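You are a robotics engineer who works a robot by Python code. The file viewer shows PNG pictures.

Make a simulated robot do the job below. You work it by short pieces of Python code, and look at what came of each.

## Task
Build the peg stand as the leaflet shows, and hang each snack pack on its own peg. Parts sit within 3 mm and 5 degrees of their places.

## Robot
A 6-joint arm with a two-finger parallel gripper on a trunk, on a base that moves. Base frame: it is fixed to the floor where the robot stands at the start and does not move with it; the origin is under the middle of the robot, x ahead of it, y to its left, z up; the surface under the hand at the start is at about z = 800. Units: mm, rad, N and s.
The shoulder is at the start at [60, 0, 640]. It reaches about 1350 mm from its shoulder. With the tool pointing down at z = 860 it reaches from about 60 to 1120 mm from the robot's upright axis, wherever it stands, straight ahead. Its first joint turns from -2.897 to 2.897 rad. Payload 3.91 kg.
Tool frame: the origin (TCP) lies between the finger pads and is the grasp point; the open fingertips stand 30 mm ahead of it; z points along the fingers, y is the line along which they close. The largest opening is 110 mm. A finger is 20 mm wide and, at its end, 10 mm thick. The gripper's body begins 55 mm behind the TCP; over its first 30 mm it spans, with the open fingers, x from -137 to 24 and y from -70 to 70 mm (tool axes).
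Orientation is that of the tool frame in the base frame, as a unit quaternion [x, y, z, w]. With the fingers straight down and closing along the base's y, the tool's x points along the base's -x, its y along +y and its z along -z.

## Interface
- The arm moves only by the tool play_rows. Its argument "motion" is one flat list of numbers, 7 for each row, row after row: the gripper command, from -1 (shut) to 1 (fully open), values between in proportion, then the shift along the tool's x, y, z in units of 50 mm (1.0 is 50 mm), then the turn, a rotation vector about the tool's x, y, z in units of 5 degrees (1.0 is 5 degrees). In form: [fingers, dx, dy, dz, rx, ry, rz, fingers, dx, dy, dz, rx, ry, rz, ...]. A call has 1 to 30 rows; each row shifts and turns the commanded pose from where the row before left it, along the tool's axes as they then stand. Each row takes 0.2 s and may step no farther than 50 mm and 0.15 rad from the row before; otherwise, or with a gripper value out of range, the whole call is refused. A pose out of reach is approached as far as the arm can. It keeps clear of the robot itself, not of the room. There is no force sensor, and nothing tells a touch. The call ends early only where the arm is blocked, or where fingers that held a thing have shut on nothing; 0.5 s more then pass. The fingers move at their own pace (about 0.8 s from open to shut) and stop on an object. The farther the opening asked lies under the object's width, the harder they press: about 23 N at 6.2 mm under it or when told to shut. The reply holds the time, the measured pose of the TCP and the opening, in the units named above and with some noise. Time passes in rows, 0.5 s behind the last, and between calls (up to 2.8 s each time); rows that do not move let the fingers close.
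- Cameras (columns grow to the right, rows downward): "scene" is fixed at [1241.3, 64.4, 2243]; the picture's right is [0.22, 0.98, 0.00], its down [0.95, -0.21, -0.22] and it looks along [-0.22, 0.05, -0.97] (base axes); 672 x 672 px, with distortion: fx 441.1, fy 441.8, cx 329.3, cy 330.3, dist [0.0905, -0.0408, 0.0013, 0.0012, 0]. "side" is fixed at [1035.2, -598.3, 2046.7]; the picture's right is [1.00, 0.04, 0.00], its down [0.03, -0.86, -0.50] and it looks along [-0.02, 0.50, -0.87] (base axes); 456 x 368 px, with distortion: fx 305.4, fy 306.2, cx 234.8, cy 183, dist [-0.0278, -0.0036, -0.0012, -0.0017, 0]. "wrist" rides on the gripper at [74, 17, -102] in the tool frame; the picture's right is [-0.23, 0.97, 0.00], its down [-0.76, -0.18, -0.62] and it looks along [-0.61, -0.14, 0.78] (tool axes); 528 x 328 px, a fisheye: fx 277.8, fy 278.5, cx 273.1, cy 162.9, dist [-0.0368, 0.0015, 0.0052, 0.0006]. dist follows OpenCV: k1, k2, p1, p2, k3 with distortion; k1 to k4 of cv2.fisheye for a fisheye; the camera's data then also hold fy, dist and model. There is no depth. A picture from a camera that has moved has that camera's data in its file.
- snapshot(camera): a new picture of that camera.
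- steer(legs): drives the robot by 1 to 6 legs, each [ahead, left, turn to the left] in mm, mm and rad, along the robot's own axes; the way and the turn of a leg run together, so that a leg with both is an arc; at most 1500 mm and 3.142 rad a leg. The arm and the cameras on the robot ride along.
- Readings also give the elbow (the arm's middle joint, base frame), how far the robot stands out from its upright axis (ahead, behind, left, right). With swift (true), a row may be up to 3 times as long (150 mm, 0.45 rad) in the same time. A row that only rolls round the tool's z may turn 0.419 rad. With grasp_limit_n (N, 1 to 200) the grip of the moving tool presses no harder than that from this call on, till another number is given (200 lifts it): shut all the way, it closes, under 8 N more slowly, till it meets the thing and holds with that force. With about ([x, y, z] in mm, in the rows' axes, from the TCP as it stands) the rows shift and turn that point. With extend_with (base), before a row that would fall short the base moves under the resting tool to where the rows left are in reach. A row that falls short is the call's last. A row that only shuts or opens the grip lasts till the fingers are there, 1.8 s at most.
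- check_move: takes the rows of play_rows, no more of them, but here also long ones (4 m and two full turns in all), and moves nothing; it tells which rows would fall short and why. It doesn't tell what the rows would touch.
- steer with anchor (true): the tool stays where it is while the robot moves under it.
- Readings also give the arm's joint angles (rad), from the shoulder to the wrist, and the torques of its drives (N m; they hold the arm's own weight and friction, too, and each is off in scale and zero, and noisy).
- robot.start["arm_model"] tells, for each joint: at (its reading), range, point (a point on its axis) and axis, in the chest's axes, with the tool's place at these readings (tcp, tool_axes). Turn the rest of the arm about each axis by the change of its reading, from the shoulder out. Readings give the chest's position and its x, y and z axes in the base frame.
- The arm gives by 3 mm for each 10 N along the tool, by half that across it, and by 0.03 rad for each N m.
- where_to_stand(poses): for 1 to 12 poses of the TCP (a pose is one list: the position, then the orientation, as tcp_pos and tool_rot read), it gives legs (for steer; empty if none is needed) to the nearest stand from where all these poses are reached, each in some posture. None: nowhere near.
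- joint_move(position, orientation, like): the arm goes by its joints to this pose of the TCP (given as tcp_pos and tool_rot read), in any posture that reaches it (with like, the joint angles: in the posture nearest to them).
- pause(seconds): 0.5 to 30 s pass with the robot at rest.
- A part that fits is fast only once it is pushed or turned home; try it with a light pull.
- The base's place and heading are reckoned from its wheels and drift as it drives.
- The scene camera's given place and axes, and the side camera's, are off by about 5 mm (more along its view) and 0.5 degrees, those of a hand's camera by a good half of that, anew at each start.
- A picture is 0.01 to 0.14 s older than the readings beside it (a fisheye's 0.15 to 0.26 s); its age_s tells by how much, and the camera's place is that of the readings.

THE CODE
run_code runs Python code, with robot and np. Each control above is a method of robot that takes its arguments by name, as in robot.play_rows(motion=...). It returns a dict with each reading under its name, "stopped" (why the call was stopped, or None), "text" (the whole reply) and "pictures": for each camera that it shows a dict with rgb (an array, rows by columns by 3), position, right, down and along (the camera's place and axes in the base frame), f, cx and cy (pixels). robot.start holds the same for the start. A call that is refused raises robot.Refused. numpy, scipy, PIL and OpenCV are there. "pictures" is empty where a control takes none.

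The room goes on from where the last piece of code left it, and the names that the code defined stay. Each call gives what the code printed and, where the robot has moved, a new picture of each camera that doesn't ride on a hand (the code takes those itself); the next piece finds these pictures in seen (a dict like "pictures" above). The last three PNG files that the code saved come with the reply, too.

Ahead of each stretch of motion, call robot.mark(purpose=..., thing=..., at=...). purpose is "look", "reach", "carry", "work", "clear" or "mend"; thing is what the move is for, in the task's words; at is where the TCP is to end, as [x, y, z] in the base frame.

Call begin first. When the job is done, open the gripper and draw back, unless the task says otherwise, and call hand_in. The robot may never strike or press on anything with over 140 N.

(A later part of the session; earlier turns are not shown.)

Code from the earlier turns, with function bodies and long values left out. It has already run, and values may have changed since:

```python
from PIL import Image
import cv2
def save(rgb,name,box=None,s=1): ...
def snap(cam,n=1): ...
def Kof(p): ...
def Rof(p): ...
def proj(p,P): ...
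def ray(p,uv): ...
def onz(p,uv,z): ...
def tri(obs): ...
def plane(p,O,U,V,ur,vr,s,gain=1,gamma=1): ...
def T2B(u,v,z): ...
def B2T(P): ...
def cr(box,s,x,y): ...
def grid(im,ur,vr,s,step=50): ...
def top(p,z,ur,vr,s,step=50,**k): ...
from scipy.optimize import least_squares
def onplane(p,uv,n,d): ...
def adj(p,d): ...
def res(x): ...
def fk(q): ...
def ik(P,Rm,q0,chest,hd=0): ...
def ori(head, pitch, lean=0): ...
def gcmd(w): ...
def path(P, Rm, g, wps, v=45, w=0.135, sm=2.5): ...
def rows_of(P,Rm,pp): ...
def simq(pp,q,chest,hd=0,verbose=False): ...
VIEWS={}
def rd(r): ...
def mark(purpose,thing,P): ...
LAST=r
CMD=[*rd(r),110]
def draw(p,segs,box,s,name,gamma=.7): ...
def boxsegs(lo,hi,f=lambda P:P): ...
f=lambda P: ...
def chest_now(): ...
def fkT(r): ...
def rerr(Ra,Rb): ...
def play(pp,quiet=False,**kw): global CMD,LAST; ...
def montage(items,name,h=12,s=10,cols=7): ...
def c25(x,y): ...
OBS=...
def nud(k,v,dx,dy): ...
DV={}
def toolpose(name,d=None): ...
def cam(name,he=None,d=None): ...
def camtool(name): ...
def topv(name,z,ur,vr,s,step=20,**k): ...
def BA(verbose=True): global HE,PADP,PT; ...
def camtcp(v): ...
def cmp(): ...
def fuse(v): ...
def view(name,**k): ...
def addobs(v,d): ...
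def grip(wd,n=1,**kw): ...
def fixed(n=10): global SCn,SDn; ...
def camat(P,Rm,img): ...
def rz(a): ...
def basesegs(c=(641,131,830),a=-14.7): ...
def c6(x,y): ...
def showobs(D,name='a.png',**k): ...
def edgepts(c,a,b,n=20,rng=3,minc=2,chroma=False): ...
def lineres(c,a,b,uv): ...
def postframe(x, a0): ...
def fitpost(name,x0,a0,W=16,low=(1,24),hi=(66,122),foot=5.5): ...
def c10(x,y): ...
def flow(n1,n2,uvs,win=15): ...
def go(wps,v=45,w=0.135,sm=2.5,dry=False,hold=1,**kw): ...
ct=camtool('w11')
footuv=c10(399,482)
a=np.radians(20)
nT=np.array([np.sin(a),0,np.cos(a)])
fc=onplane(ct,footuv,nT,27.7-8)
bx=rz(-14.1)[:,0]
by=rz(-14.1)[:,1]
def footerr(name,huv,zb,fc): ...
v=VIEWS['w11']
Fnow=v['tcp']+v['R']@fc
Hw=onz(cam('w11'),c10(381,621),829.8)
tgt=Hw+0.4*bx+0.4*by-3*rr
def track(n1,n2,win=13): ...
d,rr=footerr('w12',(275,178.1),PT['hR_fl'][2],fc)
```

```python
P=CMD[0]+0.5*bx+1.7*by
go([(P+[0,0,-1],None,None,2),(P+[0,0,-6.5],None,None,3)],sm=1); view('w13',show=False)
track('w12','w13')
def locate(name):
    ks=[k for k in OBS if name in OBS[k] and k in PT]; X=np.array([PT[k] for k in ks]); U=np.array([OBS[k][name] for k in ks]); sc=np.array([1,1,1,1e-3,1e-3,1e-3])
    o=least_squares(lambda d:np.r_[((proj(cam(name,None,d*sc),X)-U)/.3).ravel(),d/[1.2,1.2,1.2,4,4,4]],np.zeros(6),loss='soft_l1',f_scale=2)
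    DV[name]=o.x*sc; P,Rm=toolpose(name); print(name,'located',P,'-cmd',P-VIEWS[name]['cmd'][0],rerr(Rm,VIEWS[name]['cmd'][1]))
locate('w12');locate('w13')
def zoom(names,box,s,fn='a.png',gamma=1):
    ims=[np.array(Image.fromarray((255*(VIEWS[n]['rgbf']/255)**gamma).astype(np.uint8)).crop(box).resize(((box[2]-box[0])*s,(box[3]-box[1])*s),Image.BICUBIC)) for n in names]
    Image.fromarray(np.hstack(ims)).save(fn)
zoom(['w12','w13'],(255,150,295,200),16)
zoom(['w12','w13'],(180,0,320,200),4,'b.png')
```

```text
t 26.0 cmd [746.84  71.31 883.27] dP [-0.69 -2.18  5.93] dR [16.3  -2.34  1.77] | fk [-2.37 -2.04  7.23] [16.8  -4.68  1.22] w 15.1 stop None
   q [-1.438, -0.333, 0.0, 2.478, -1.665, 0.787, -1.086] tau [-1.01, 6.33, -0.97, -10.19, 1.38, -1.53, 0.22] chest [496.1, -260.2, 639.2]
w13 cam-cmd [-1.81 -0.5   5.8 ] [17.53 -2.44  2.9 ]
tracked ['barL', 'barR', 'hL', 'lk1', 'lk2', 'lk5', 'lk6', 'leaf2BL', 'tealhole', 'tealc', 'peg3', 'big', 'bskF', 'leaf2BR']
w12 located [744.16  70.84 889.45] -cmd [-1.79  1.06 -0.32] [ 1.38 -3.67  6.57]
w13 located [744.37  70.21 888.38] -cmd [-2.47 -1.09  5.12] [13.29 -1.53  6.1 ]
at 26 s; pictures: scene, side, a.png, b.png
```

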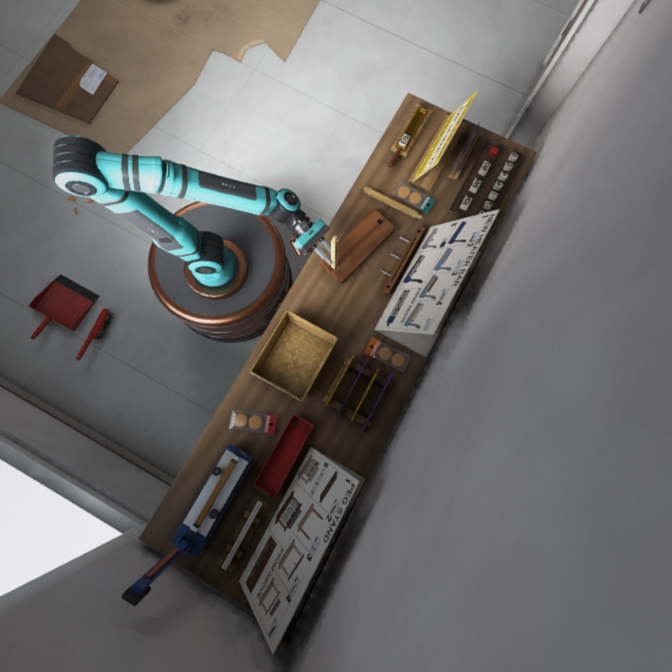

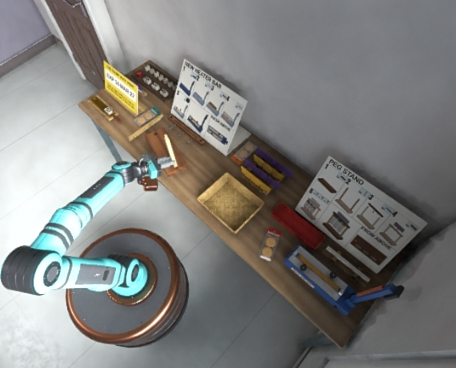

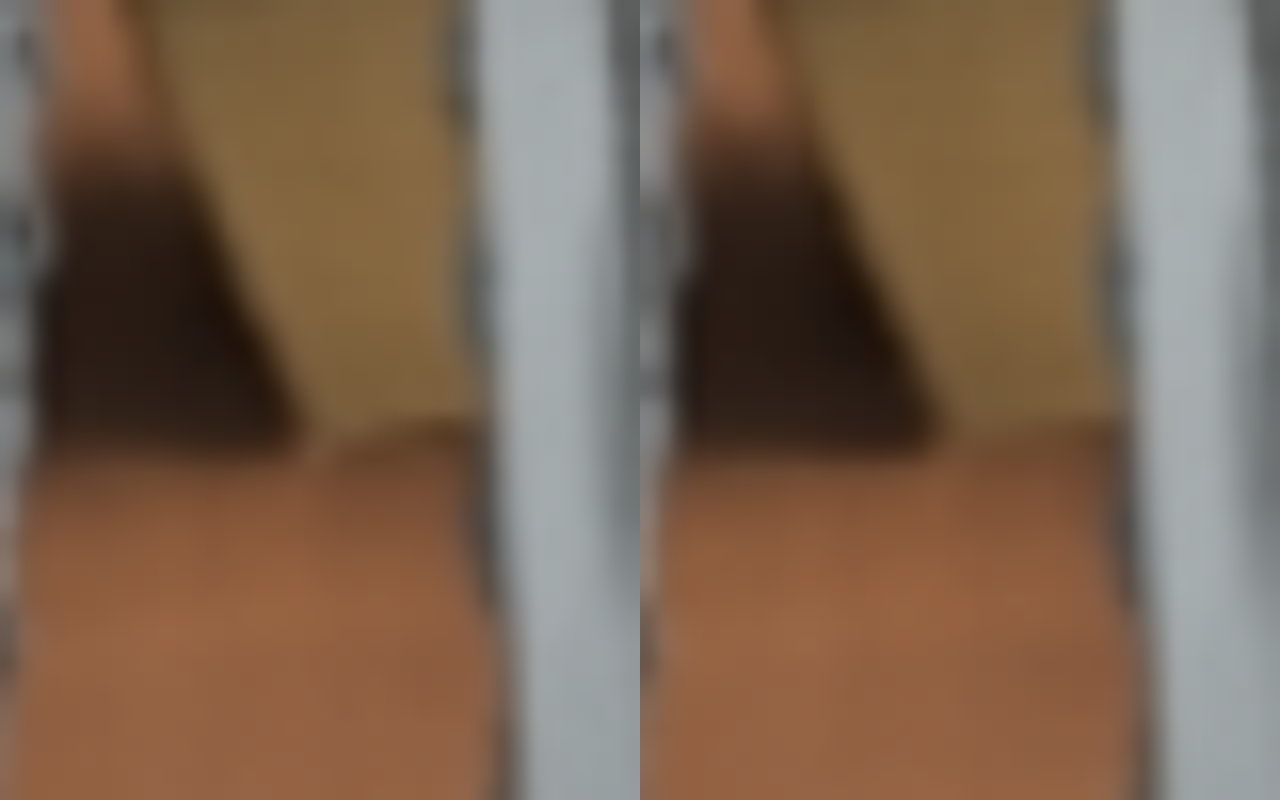

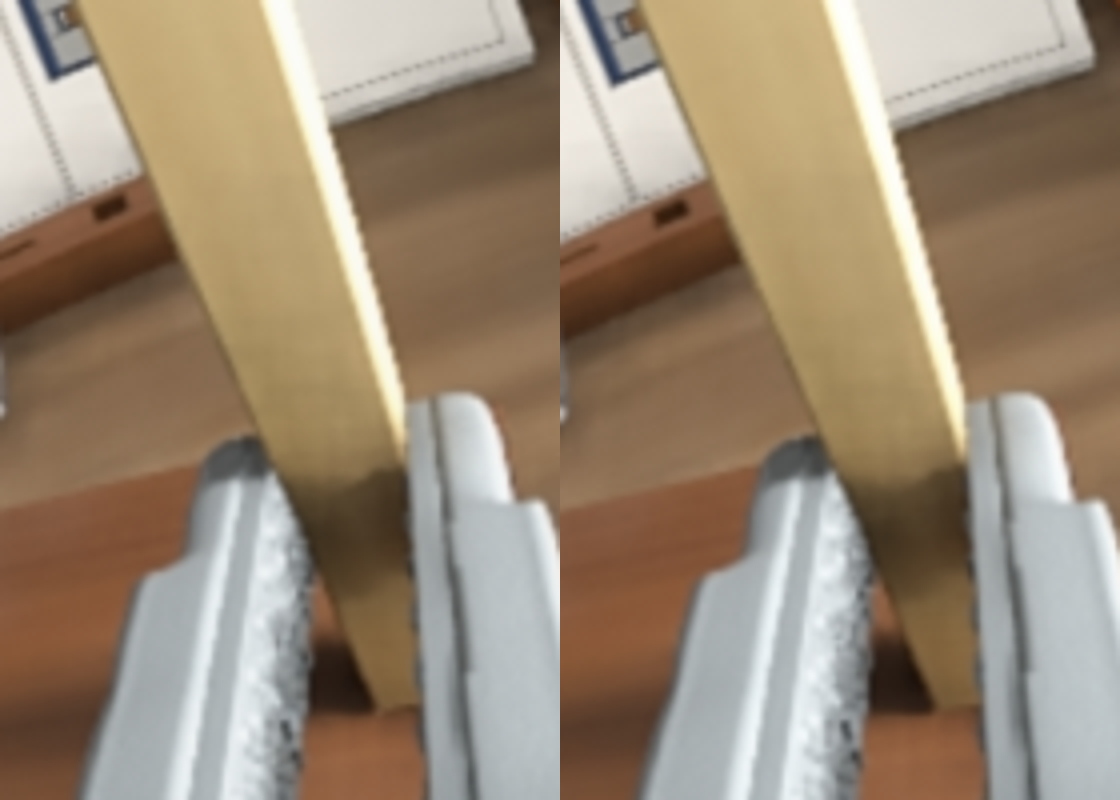

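```python
d,rr=footerr('w13',proj(cam('w13'),PT['hR_fl']),PT['hR_fl'][2],fc)
P=CMD[0].copy(); P[2]=890.5
go([(P,None,None,5)],sm=1); view('w14',show=False); track('w12','w14'); locate('w14')
d,rr=footerr('w14',proj(cam('w14'),PT['hR_fl']),PT['hR_fl'][2],fc)
zoom(['w12','w14'],(255,150,295,200),16)
```

```text
foot [741.88  91.9  831.23] hole [742.4   93.37 830.5 ] hole-foot (along, back, z) [ 0.14  1.55 -0.73] ray/mm -0.1664154327751606 0.567670628459545
t 27.2 cmd [746.84  71.31 890.5 ] dP [-1.83  0.16 -0.5 ] dR [-0.15  0.57 -0.34] | fk [-2.41 -1.07  1.57] [ 3.06 -0.29  1.39] w 15.0 stop None
   q [-1.435, -0.337, 0.0, 2.471, -1.639, 0.777, -1.112] tau [-0.98, -3.85, -1.4, -21.36, -0.45, 1.19, 0.32] chest [496.4, -259.6, 639.1]
w14 cam-cmd [-1.62  1.37 -0.1 ] [3.07 0.82 0.36]
tracked ['barL', 'barR', 'hL', 'lk1', 'lk2', 'lk5', 'lk6', 'leaf2BL', 'tealhole', 'tealc', 'peg3', 'big', 'bskF', 'leaf2BR']
w14 located [744.8   72.16 889.  ] -cmd [-2.04  0.86 -1.5 ] [ 2.34 -0.28  5.58]
foot [742.25  93.22 831.61] hole [742.4   93.37 830.5 ] hole-foot (along, back, z) [ 0.1   0.17 -1.12] ray/mm -0.16359684954489034 0.5532620116235379
at 27 s; pictures: scene, side, a.png
```

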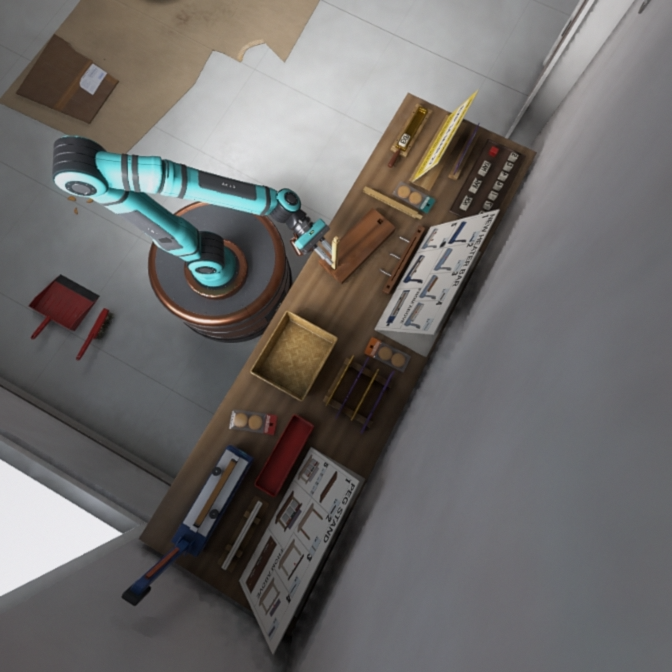

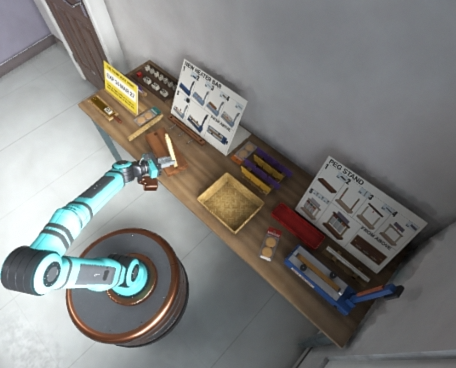

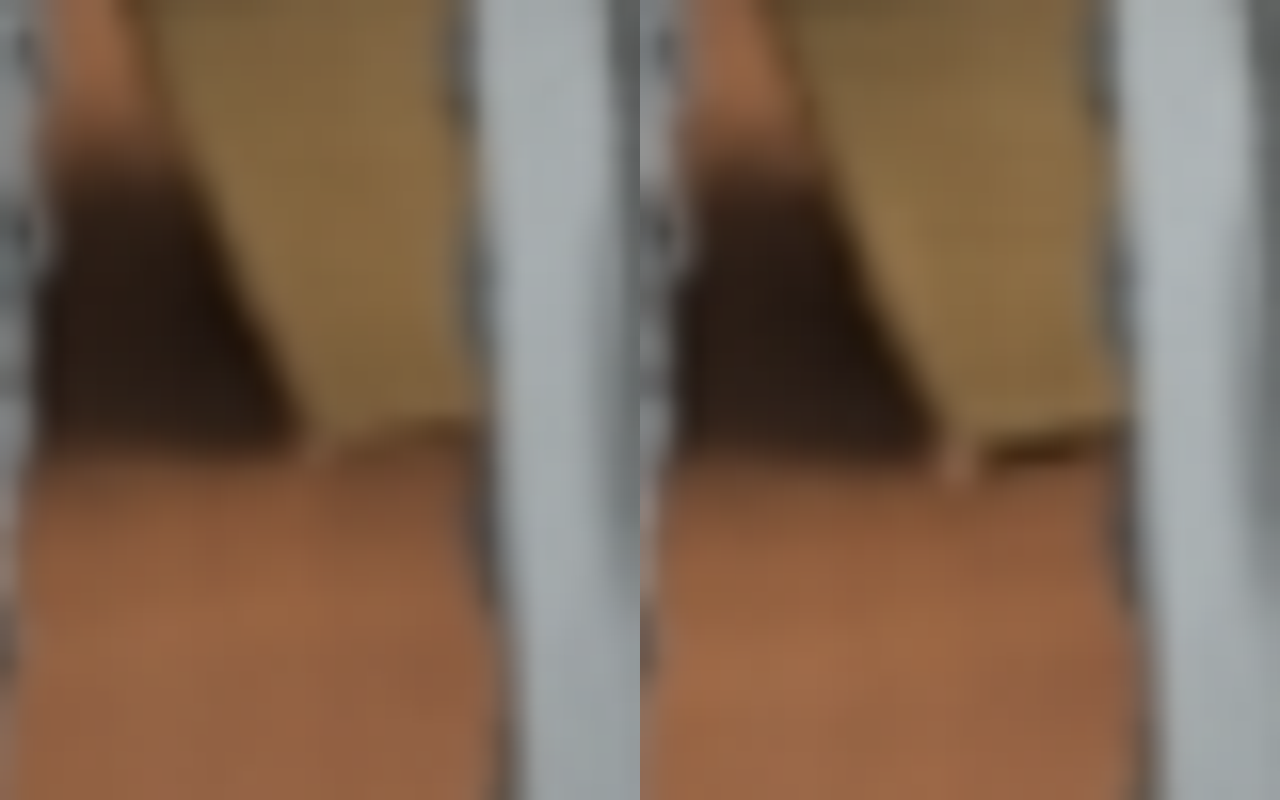

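```python
P=CMD[0]+1.05*bx+0.1*by
go([(P+[0,0,.3],None,None,1),(P+[0,0,.2],None,None,.1),(P+[0,0,-4.5],None,None,2.5)],sm=.5); view('w15',show=False); track('w14','w15'); locate('w15')
d,rr=footerr('w15',proj(cam('w15'),PT['hR_fl']),PT['hR_fl'][2],fc)
zoom(['w14','w15'],(255,150,295,200),16)
```

```text
t 28.6 cmd [747.89  71.15 886.  ] dP [-0.35 -0.12  0.5 ] dR [ 1.97 -1.3  -2.86] | fk [-2.05 -1.    1.45] [ 3.15 -2.45  0.15] w 15.0 stop None
   q [-1.433, -0.333, 0.0, 2.478, -1.651, 0.778, -1.098] tau [-0.63, -3.65, -1.82, -20.85, -0.59, 0.53, 0.44] chest [496.5, -259.7, 639.1]
w15 cam-cmd [-1.03  0.69  0.36] [ 2.5  -2.34 -0.68]
tracked ['barL', 'barR', 'hL', 'lk1', 'lk2', 'lk5', 'lk6', 'leaf2BL', 'tealhole', 'tealc', 'peg3', 'big', 'bskF', 'leaf2BR']
w15 located [745.73  71.72 886.71] -cmd [-2.16  0.58  0.71] [ 8.1  -2.12  3.6 ]
foot [743.32  93.12 829.44] hole [742.4   93.37 830.5 ] hole-foot (along, back, z) [-0.96  0.01  1.06] ray/mm -0.16267132512379565 0.5614685388273676
at 29 s; pictures: scene, side, a.png
```

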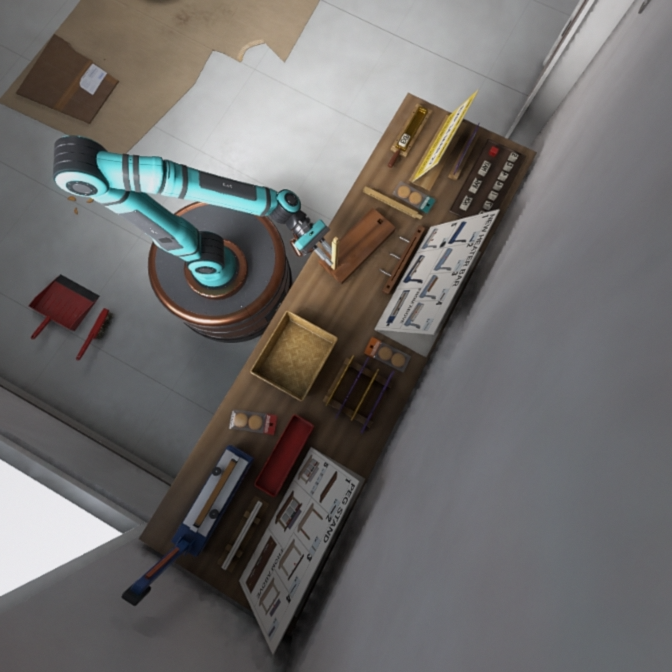

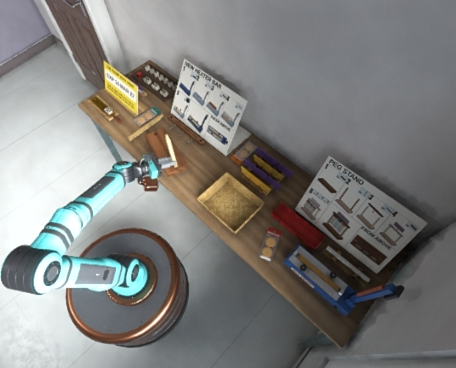

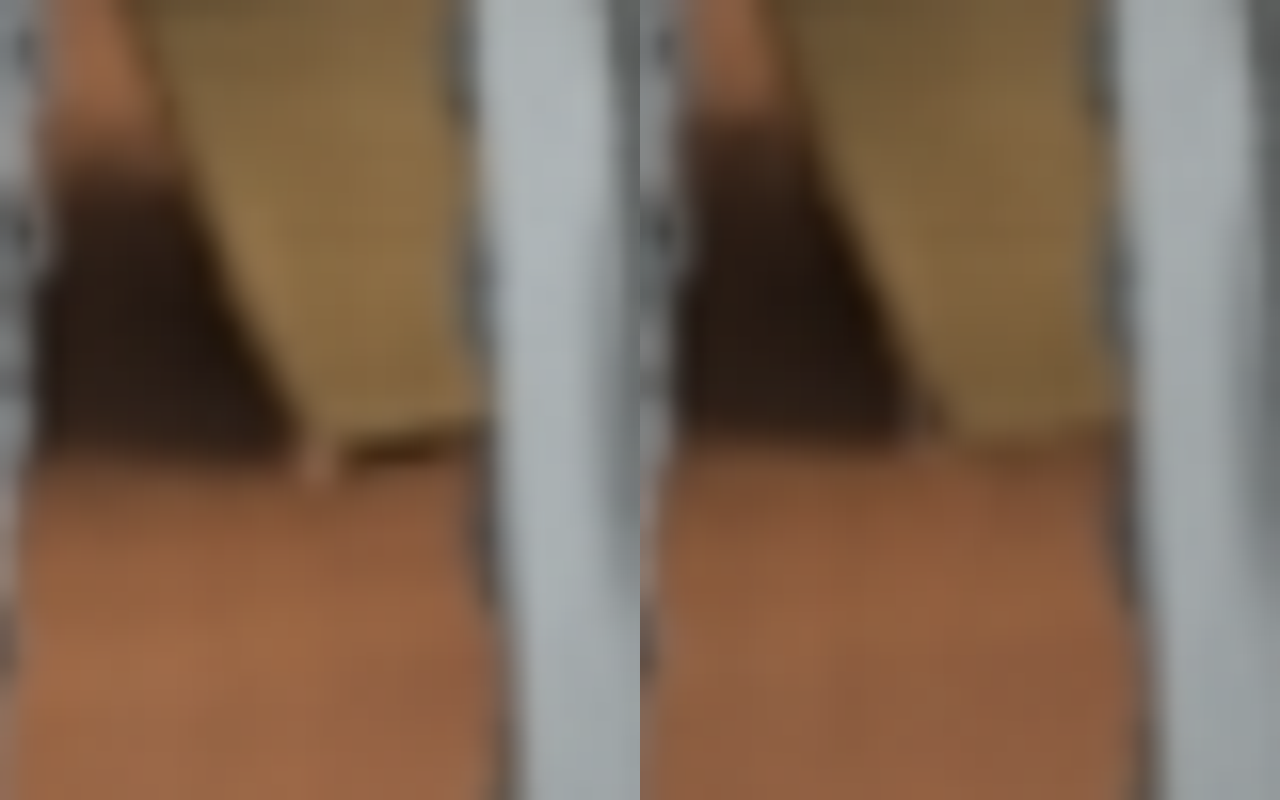

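```python
mark('work','post, press into the right socket',(748,71,860))
go([(CMD[0]+[0,0,-14],None,None,5)],sm=1); view('w16',show=False); track('w15','w16'); locate('w16')
zoom(['w15','w16'],(180,0,320,200),4,'b.png')
```

```text
t 29.7 cmd [747.89  71.15 872.  ] dP [-1.12 -0.   -0.3 ] dR [ 2.23 -0.88 -0.2 ] | fk [-1.53 -1.34  0.15] [ 2.81 -0.48  1.44] w 15.0 stop None
   q [-1.431, -0.318, 0.0, 2.499, -1.689, 0.778, -1.045] tau [-0.64, -5.12, -0.85, -20.28, -0.41, 1.05, 0.27] chest [496.4, -259.6, 639.1]
w16 cam-cmd [-0.75  1.65 -0.98] [3.28 0.11 1.43]
tracked ['barL', 'barR', 'hL', 'lk1', 'lk2', 'lk5', 'lk6', 'leaf2BL', 'tealhole', 'tealc', 'peg3', 'big']
w16 located [745.59  71.49 873.17] -cmd [-2.29  0.34  1.17] [ 3.42 -2.92  4.15]
at 30 s; pictures: scene, side, b.png
```

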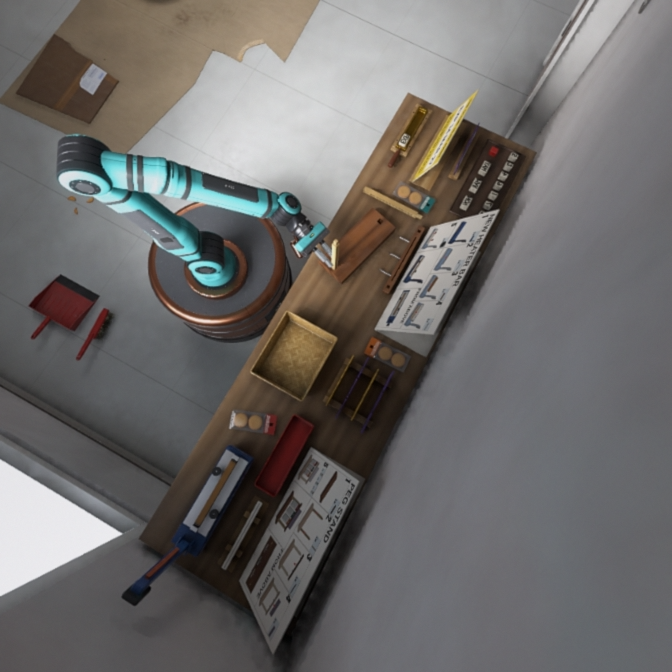

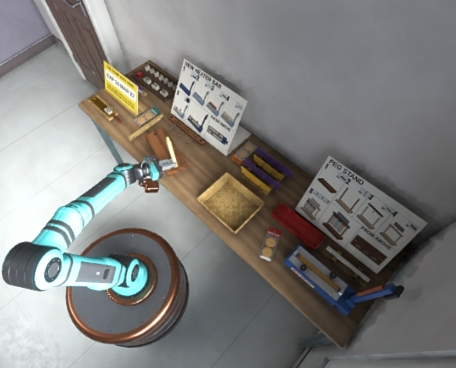

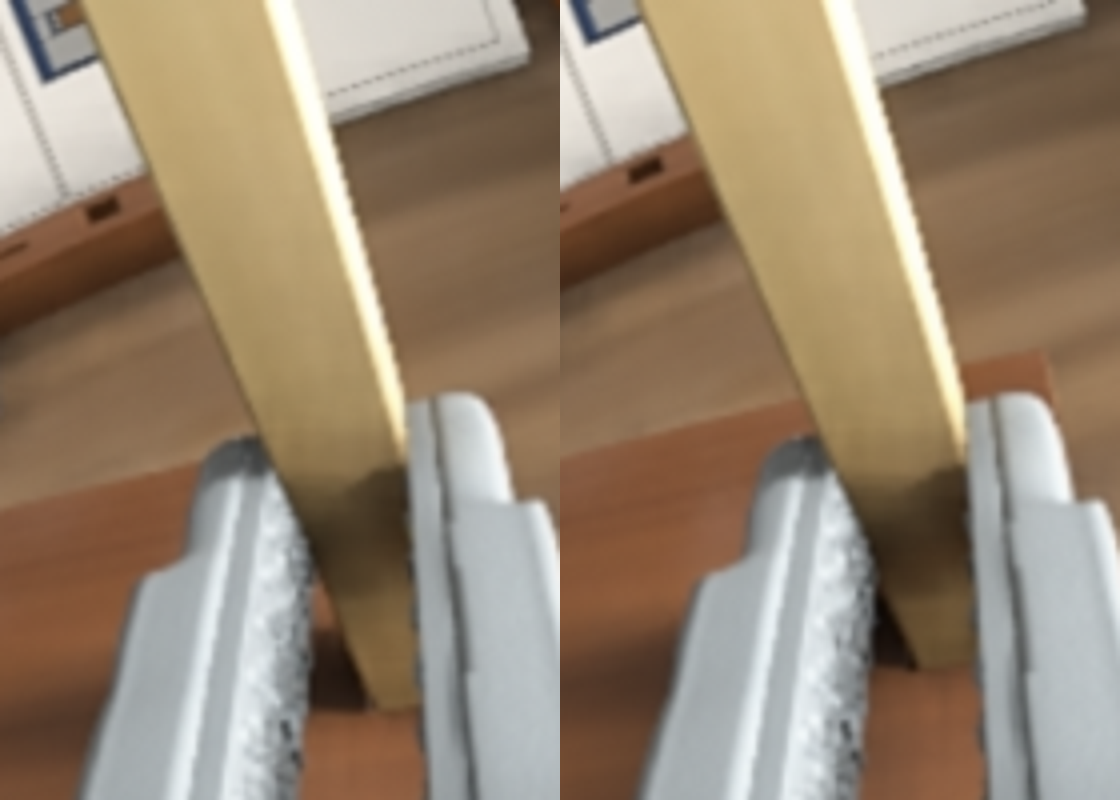

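```python
go([(CMD[0]+[0,0,-11],None,None,4)],sm=1); view('w17',show=False); track('w16','w17'); locate('w17')
zoom(['w16','w17'],(180,0,320,200),4,'b.png')
```

```text
t 30.7 cmd [747.89  71.15 861.  ] dP [-1.11 -1.06  4.3 ] dR [13.67 -1.31 -1.04] | fk [-2.26 -1.7   5.2 ] [15.55 -4.23  1.28] w 15.0 stop None
   q [-1.435, -0.307, 0.0, 2.51, -1.723, 0.791, -1.005] tau [-0.52, 3.5, -1.16, -11.09, 0.89, -1.23, 0.32] chest [496.2, -260.0, 639.2]
w17 cam-cmd [-1.73  0.56  4.65] [15.94 -0.91 -0.28]
tracked ['barL', 'barR', 'hL', 'lk1', 'lk2', 'lk5', 'lk6', 'leaf2BL', 'tealhole', 'tealc', 'peg3', 'big']
w17 located [745.2   70.15 865.17] -cmd [-2.69 -1.    4.17] [12.36 -5.88  1.99]
at 31 s; pictures: scene, side, b.png
```

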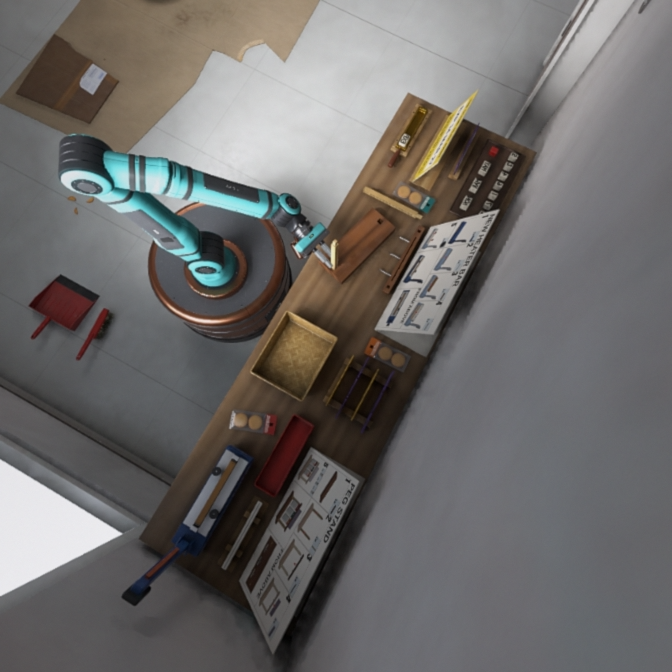

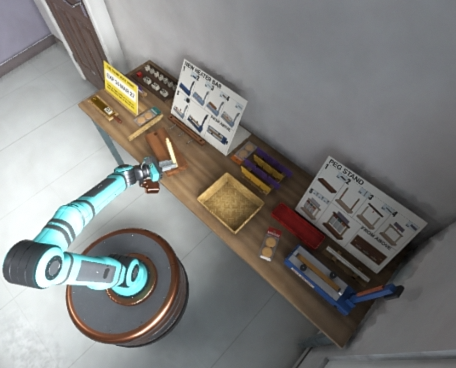

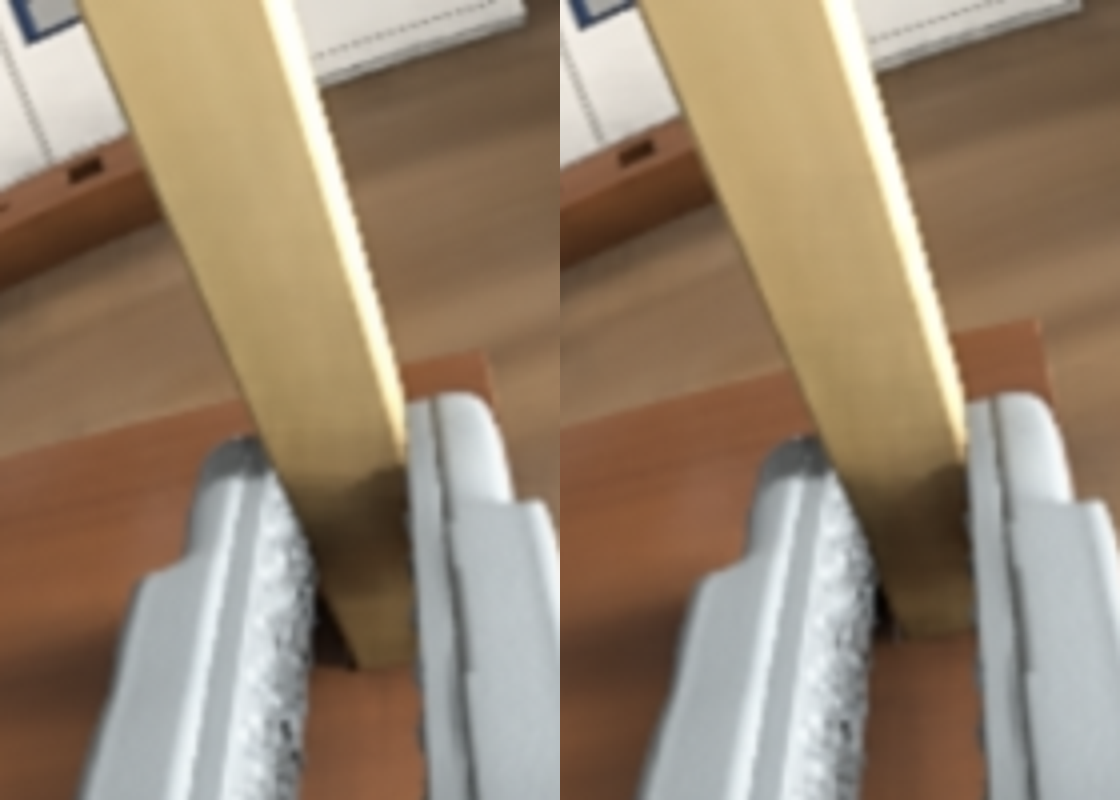

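```python
Rins=ori(75.8,70)
go([(CMD[0]+[0,0,-4]+1.5*by,ori(75.8,69),None,2.5)],sm=1); view('w18',show=False); track('w17','w18'); locate('w18')
go([((747.89,71.15,868.5),Rins,None,4)],sm=1); view('w19',show=False); track('w17','w19'); locate('w19')
zoom(['w17','w18','w19'],(200,0,320,200),4,'b.png')
for n in['w16','w17','w18','w19']:
    c=cam(n); a=PT['baseBL']+20*bx; b=a+170*bx; e=edgepts(c,a,b,20,chroma=True); print(n,np.median(lineres(c,a,b,e)[:10]),np.median(lineres(c,a,b,e)[-8:]))
```

```text
t 31.6 cmd [748.25  72.6  857.  ] dP [-1.58 -0.6   6.1 ] dR [16.5  -4.15 -3.01] | fk [-2.01 -2.72  6.8 ] [18.49 -5.96 -0.52] w 15.1 stop None
   q [-1.431, -0.305, 0.0, 2.508, -1.707, 0.782, -1.018] tau [0.21, 6.02, -1.55, -8.92, 1.35, -1.9, 0.36] chest [496.1, -260.1, 639.2]
w18 cam-cmd [-2.15 -1.71  5.32] [18.88 -4.83 -0.37]
tracked ['barL', 'barR', 'hL', 'lk1', 'lk2', 'lk5', 'lk6', 'leaf2BL', 'tealhole', 'tealc', 'peg3', 'big']
w18 located [744.99  70.39 863.5 ] -cmd [-3.27 -2.21  6.5 ] [24.84 -8.19  0.21]
t 32.8 cmd [747.89  71.15 868.5 ] dP [-1.48  1.15 -0.8 ] dR [-3.93  2.87 -0.15] | fk [-0.99 -0.6   1.16] [-3.58 -0.64 -1.94] w 15.0 stop None
   q [-1.429, -0.314, 0.0, 2.499, -1.684, 0.777, -1.047] tau [-0.72, -4.54, -1.23, -20.11, -0.68, 1.2, 0.34] chest [496.4, -259.6, 639.1]
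w19 cam-cmd [-1.3   1.38  0.26] [-5.7   2.36 -0.49]
tracked ['barL', 'barR', 'hL', 'lk1', 'lk2', 'lk5', 'lk6', 'leaf2BL', 'tealhole', 'tealc', 'peg3', 'big']
w19 located [745.6   70.98 867.35] -cmd [-2.29 -0.17 -1.15] [-4.75 -3.3   2.28]
w16 0.38449602734135757 0.19730373329565992
w17 0.3829208118272694 0.39723848825289093
w18 0.47796522923453694 0.39639884465734565
w19 0.37883399707908816 0.1479263242092099
at 33 s; pictures: scene, side, b.png
```

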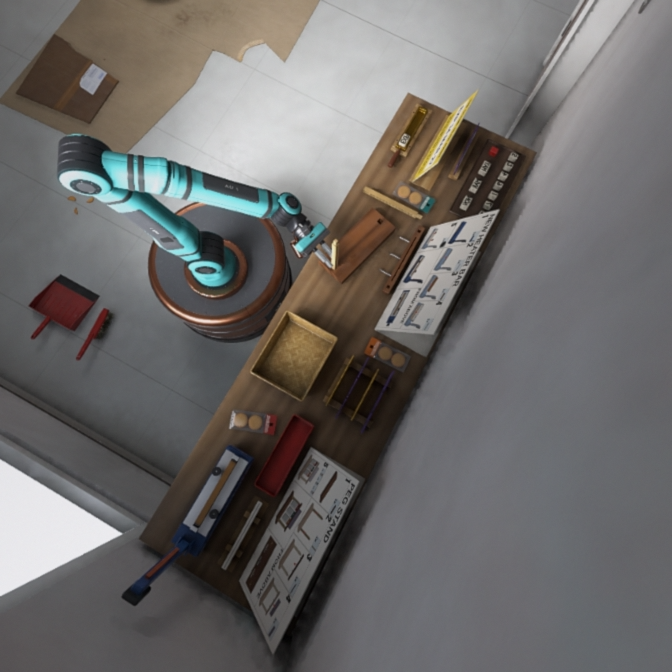

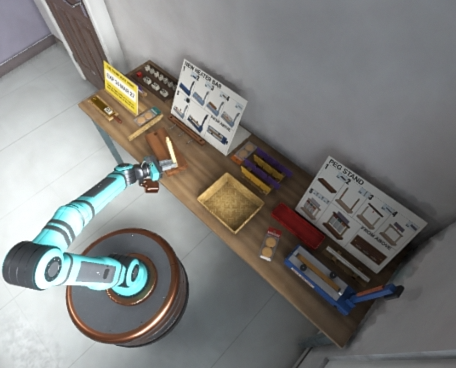

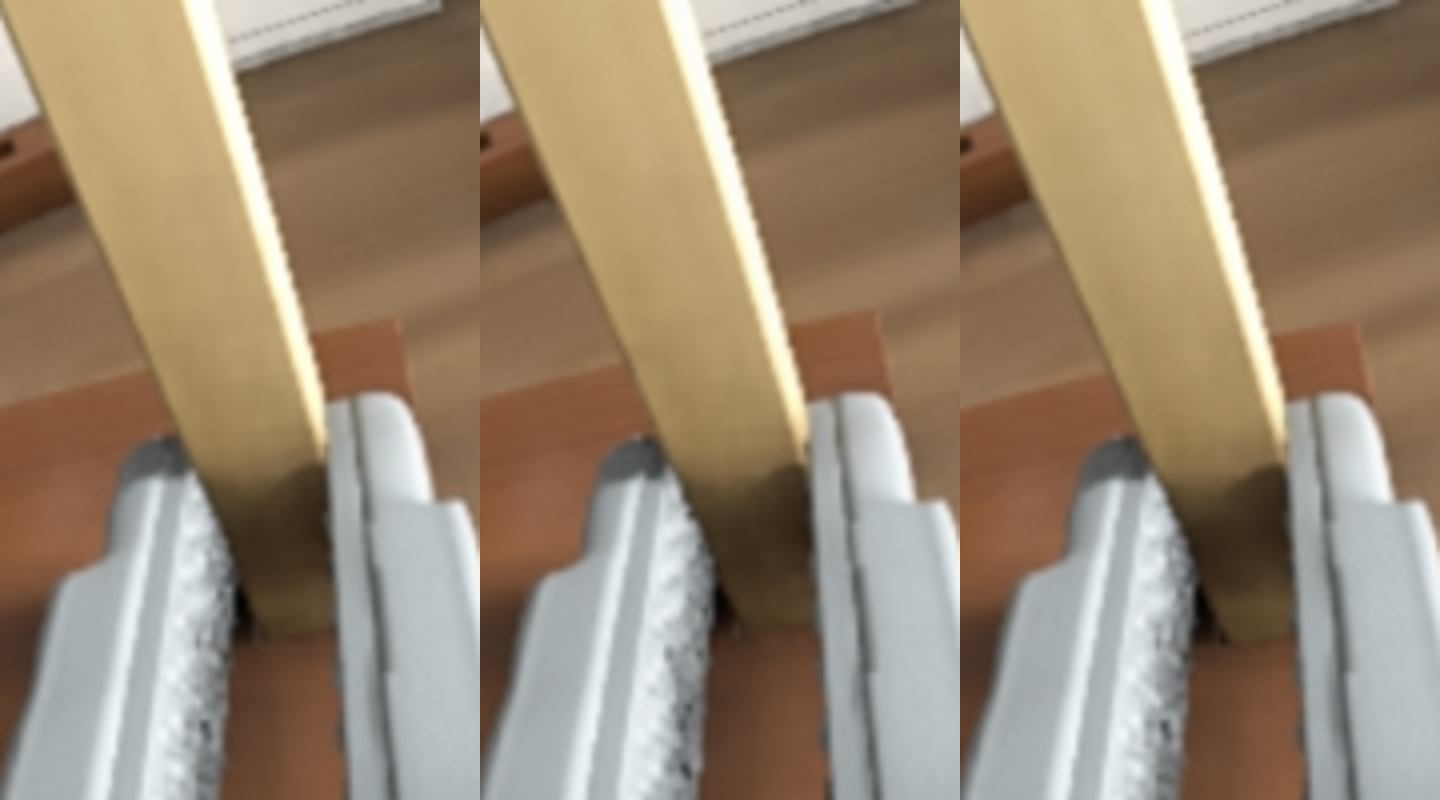

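```python
O,F=postframe([0,27.7,58,2.7,2.8,0],20)
ims=[]
for n in['w14','w16','w17','w18','w19']:
    c=camtool(n); us=np.arange(-7,7,.1); vs=np.arange(128,60,-.1)
    P=O+F@[0,-8,0]+us[None,:,None]*F[:,0]+vs[:,None,None]*F[:,2]; m=proj(c,P).astype(np.float32)
    im=cv2.remap(c['rgbf'].mean(2).astype(np.float32),m[...,0],m[...,1],cv2.INTER_CUBIC)
    im=im/cv2.GaussianBlur(im,(0,0),15)-1; ims.append(im)
Image.fromarray(np.clip(128+np.hstack(ims)*5000,0,255).astype(np.uint8)).resize((1050,1020)).save('a.png')
for im in ims[1:]:
    r_=cv2.matchTemplate(im[60:-60,:],ims[0][110:-110,20:-20],cv2.TM_CCOEFF_NORMED); i,j=np.unravel_index(r_.argmax(),r_.shape); print((50-i)*.1,(j-20)*.1,r_.max())
```

```text
0.0 -0.2 0.91398597
-0.1 -0.30000000000000004 0.68540716
1.3 -0.5 0.5550289
-0.1 -0.4 0.6574319
at 33 s; pictures: a.png
```

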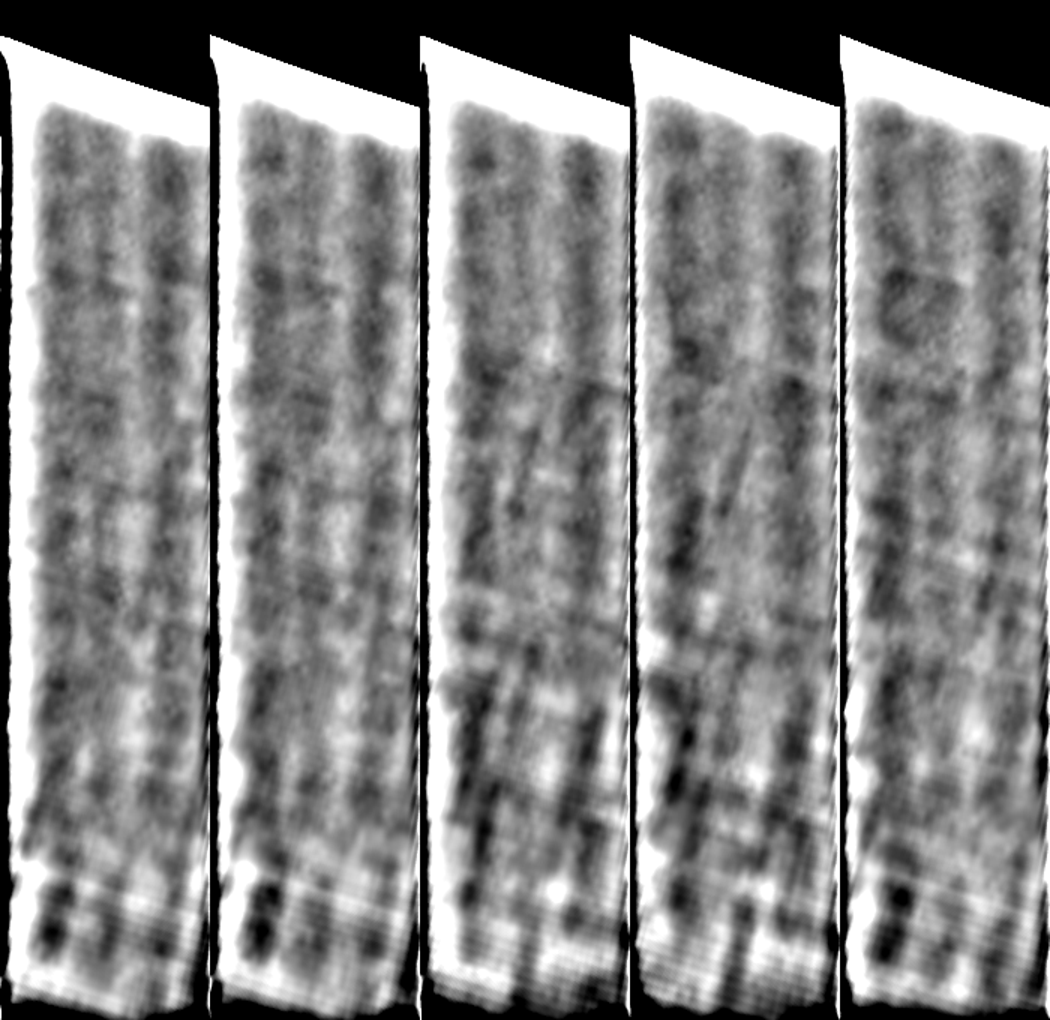

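```python
def leftedge(n,O,F,zs):
    c=camtool(n); o=[]
    for z0,z1 in zs:
        e=edgepts(c,O+F@[-8,-8,z0],O+F@[-8,-8,z1],10,rng=4)
        X=onplane(c,e,F[:,0],(O@F[:,0])-8).reshape(-1,3); o.append(np.median((X-O)@F[:,1]))
        e=edgepts(c,O+F@[8,-8,z0],O+F@[8,-8,z1],10,rng=4)
        X=onplane(c,e,F[:,0],(O@F[:,0])+8).reshape(-1,3) if len(e) else np.zeros((1,3))+np.nan; o.append(np.median((X-O)@F[:,1]))
    return np.array(o)
for n in['w8','w11','w12','w13','w14','w15','w16','w17','w18','w19']: print(n,leftedge(n,O,F,[(112,124),(92,102),(75,85),(62,70)]))
```

```text
w8 [-5.77   nan -5.82   nan -6.1   9.9  -5.26 -0.34]
w11 [ -4.2  -13.99  -4.59    nan  -3.96  10.33  -4.64 -12.87]
w12 [ -6.21 -13.94  -5.2     nan  -4.01  10.19  -4.97 -12.66]
w13 [ -5.63 -12.57  -4.9     nan  -3.72  10.4   -4.45 -12.66]
w14 [ -4.82 -11.52  -3.86    nan  -3.31  10.4   -4.11 -11.95]
w15 [ -5.11 -11.94  -4.15    nan  -3.49  10.4   -4.29 -12.14]
w16 [ -5.51 -13.14  -3.76    nan  -3.61   9.91  -4.58 -12.32]
w17 [ -5.54 -13.15  -3.76    nan  -3.74  10.19  -4.64 -12.5 ]
w18 [ -6.61 -14.85  -4.57    nan  -4.31   9.66  -5.78 -13.24]
w19 [ -6.61 -14.22  -4.6     nan  -4.35   9.53  -5.   -12.33]
at 33 s; pictures: none, as the robot has not moved
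```

```python
Rins=ori(75.8,69.5); Pxy=np.array([747.89,71.15,0])+0.2*by
go([(Pxy+[0,0,890.5],Rins,None,8)],sm=1,hold=0)
go([(Pxy+[0,0,883],Rins,None,3)],sm=1,hold=0)
if rd(LAST)[0][2]<885.3:
    go([(Pxy+[0,0,866],Rins,None,6)],sm=1,hold=1); view('w20',show=False); track('w19','w20'); locate('w20')
    go([(Pxy+[0,0,858],ori(75.8,68.7),None,3)],sm=1,hold=2); view('w21',show=False); track('w19','w21'); locate('w21')
    go([(Pxy+[0,0,865.3],Rins,None,3)],sm=1,hold=2); view('w22',show=False); track('w19','w22'); locate('w22')
    zoom(['w20','w21','w22'],(200,0,320,200),4,'b.png')
    for n in['w20','w21','w22']:
        c=cam(n); a=PT['baseBL']+20*bx; b=a+170*bx; e=edgepts(c,a,b,20,chroma=True); print(n,np.median(lineres(c,a,b,e)[:10]),np.median(lineres(c,a,b,e)[-8:]))
```

```text
t 34.1 cmd [747.94  71.34 890.5 ] dP [ 0.5  -0.72  0.1 ] dR [ 3.67 -0.67 -1.25] | fk [-2.06 -1.36  1.15] [ 5.73 -2.15  1.81] w 15.0 stop None
   q [-1.431, -0.339, 0.0, 2.471, -1.632, 0.771, -1.121] tau [-0.64, -4.17, -2.07, -21.47, -0.52, 1.17, 0.25] chest [496.4, -259.7, 639.1]
t 35.1 cmd [747.94  71.34 883.  ] dP [-1.16  1.15  0.2 ] dR [ 4.27  0.3  -2.82] | fk [-1.41 -0.99  1.87] [ 6.46  1.56 -0.37] w 15.0 stop None
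   q [-1.429, -0.332, 0.0, 2.48, -1.649, 0.771, -1.094] tau [-0.11, -5.19, -1.77, -20.71, -0.54, 1.11, 0.32] chest [496.4, -259.6, 639.1]
t 36.3 cmd [747.94  71.34 866.  ] dP [-1.16 -0.06 -0.9 ] dR [ 2.1  -1.05 -0.16] | fk [-1.76 -1.24  0.77] [ 4.95 -2.73 -0.25] w 15.0 stop None
   q [-1.431, -0.311, 0.0, 2.503, -1.691, 0.778, -1.037] tau [-0.7, -4.28, -1.52, -19.92, -0.6, 0.55, 0.44] chest [496.4, -259.6, 639.1]
w20 cam-cmd [-2.48  1.04 -1.59] [ 4.76 -0.66  0.41]
tracked ['barL', 'barR', 'hL', 'lk1', 'lk2', 'lk5', 'lk6', 'leaf2BL', 'tealhole', 'tealc', 'peg3', 'big']
w20 located [745.08  71.11 867.14] -cmd [-2.85 -0.23  1.14] [ 5.8  -5.32  1.87]
t 37.5 cmd [747.94  71.34 858.  ] dP [-1.16 -0.06  5.9 ] dR [23.83 -4.89 -2.26] | fk [-2.15 -1.64  5.94] [24.76 -6.25 -0.91] w 15.0 stop None
   q [-1.433, -0.305, 0.0, 2.508, -1.707, 0.784, -1.016] tau [-0.95, 4.8, -1.52, -9.5, 1.4, -1.93, 0.38] chest [496.2, -260.1, 639.2]
w21 cam-cmd [-0.95  0.73  3.75] [24.41 -2.3  -2.6 ]
tracked ['barL', 'barR', 'hL', 'lk1', 'lk2', 'lk5', 'lk6', 'leaf2BL', 'tealhole', 'tealc', 'peg3', 'big']
w21 located [745.4   70.72 862.58] -cmd [-2.53 -0.62  4.58] [23.24 -8.53  1.7 ]
t 38.8 cmd [747.94  71.34 865.3 ] dP [-0.03 -0.12  0.5 ] dR [-1.68  1.25  0.03] | fk [-1.73 -1.56  0.79] [ 2.04  0.15 -1.81] w 15.0 stop None
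   q [-1.431, -0.311, 0.0, 2.503, -1.686, 0.777, -1.038] tau [0.27, -6.03, -1.51, -20.92, -0.52, 1.4, 0.36] chest [496.4, -259.6, 639.1]
w22 cam-cmd [-2.15  0.6  -0.12] [-1.19  0.94 -1.47]
tracked ['barL', 'barR', 'hL', 'lk1', 'lk2', 'lk5', 'lk6', 'leaf2BL', 'tealhole', 'tealc', 'peg3', 'big']
w22 located [745.52  70.86 864.67] -cmd [-2.42 -0.48 -0.63] [-1.01 -3.7   1.39]
w20 0.47525768931208134 0.3926200198387668
w21 0.33352618124779176 0.09963578260680783
w22 0.38293937780264675 0.19814645150454724
at 39 s; pictures: scene, side, b.png
```

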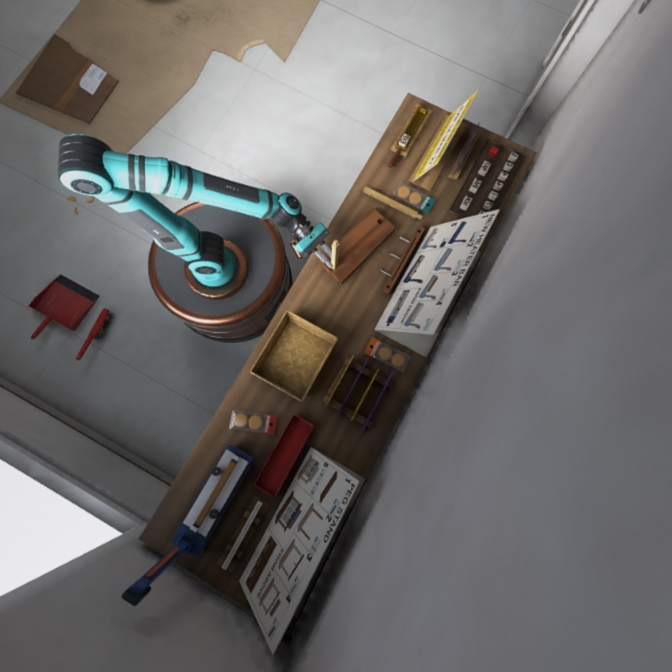

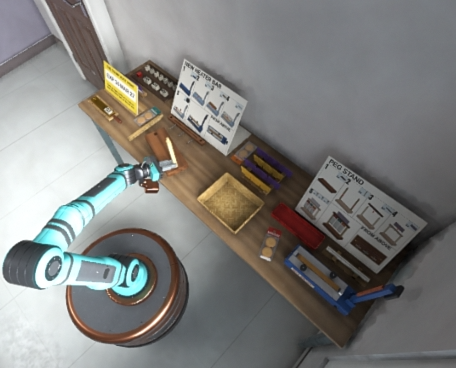

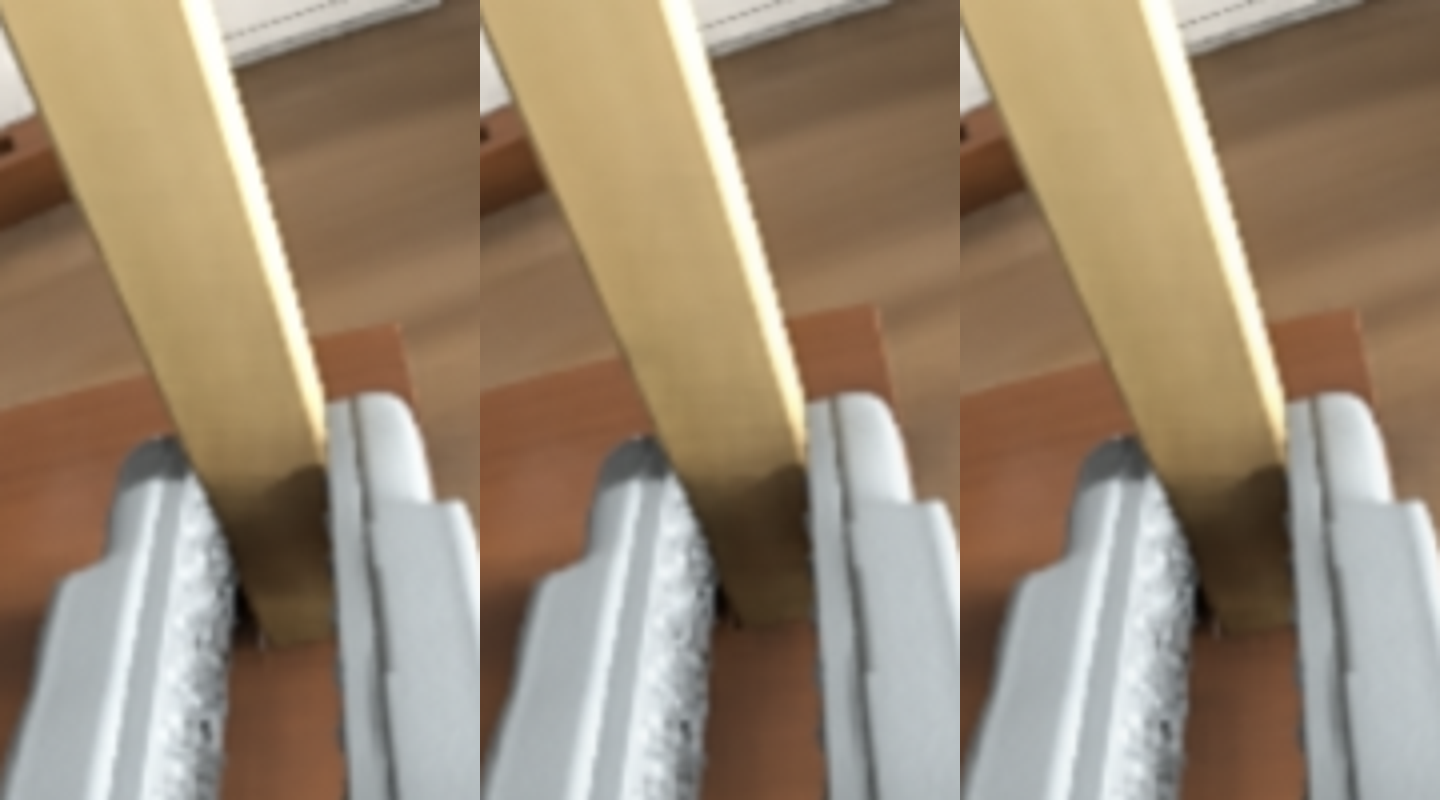

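```python
go([(Pxy+[0,0,862.3],ori(75.8,69.3),None,3)],sm=1,hold=0)
mark('clear','post in the right socket',(736,25,885))
grip(32,quiet=True)
wp=[((739,36,868),None,None,25),((700,5,930),ori(78,60),None),((520,40,985),ori(86,5),30),((440,95,925),ori(89.5,-30),28)]
go(wp+[((434,112,875),ori(90,-38),26),((434,112,834),None,None)],dry=True);
```

```text
t 39.6 cmd [747.94  71.34 862.3 ] dP [-1.59 -0.03  0.5 ] dR [1.71 0.39 0.03] | fk [-1.89 -1.06  1.74] [ 6.01 -1.78 -1.51] w 15.0 stop None
   q [-1.431, -0.307, 0.0, 2.505, -1.693, 0.778, -1.03] tau [-1.13, -3.48, -1.3, -18.51, -0.25, 0.45, 0.37] chest [496.4, -259.7, 639.1]
t 40.4 cmd [747.94  71.34 862.3 ] dP [-0.48  0.68  0.2 ] dR [ 2.85 -0.9  -2.97] | fk [-1.33 -0.44  0.47] [ 5.63 -1.97 -3.05] w 31.9 stop None
rows 20 err 0.0000 end [-1.46  0.37  1.62  0.37  1.71 -2.58] maxstep [0.06 0.07 0.08 0.2  0.09 0.18] margin [1.25 1.05 0.05 1.17 0.27 0.42]
at 40 s; pictures: scene, side
```

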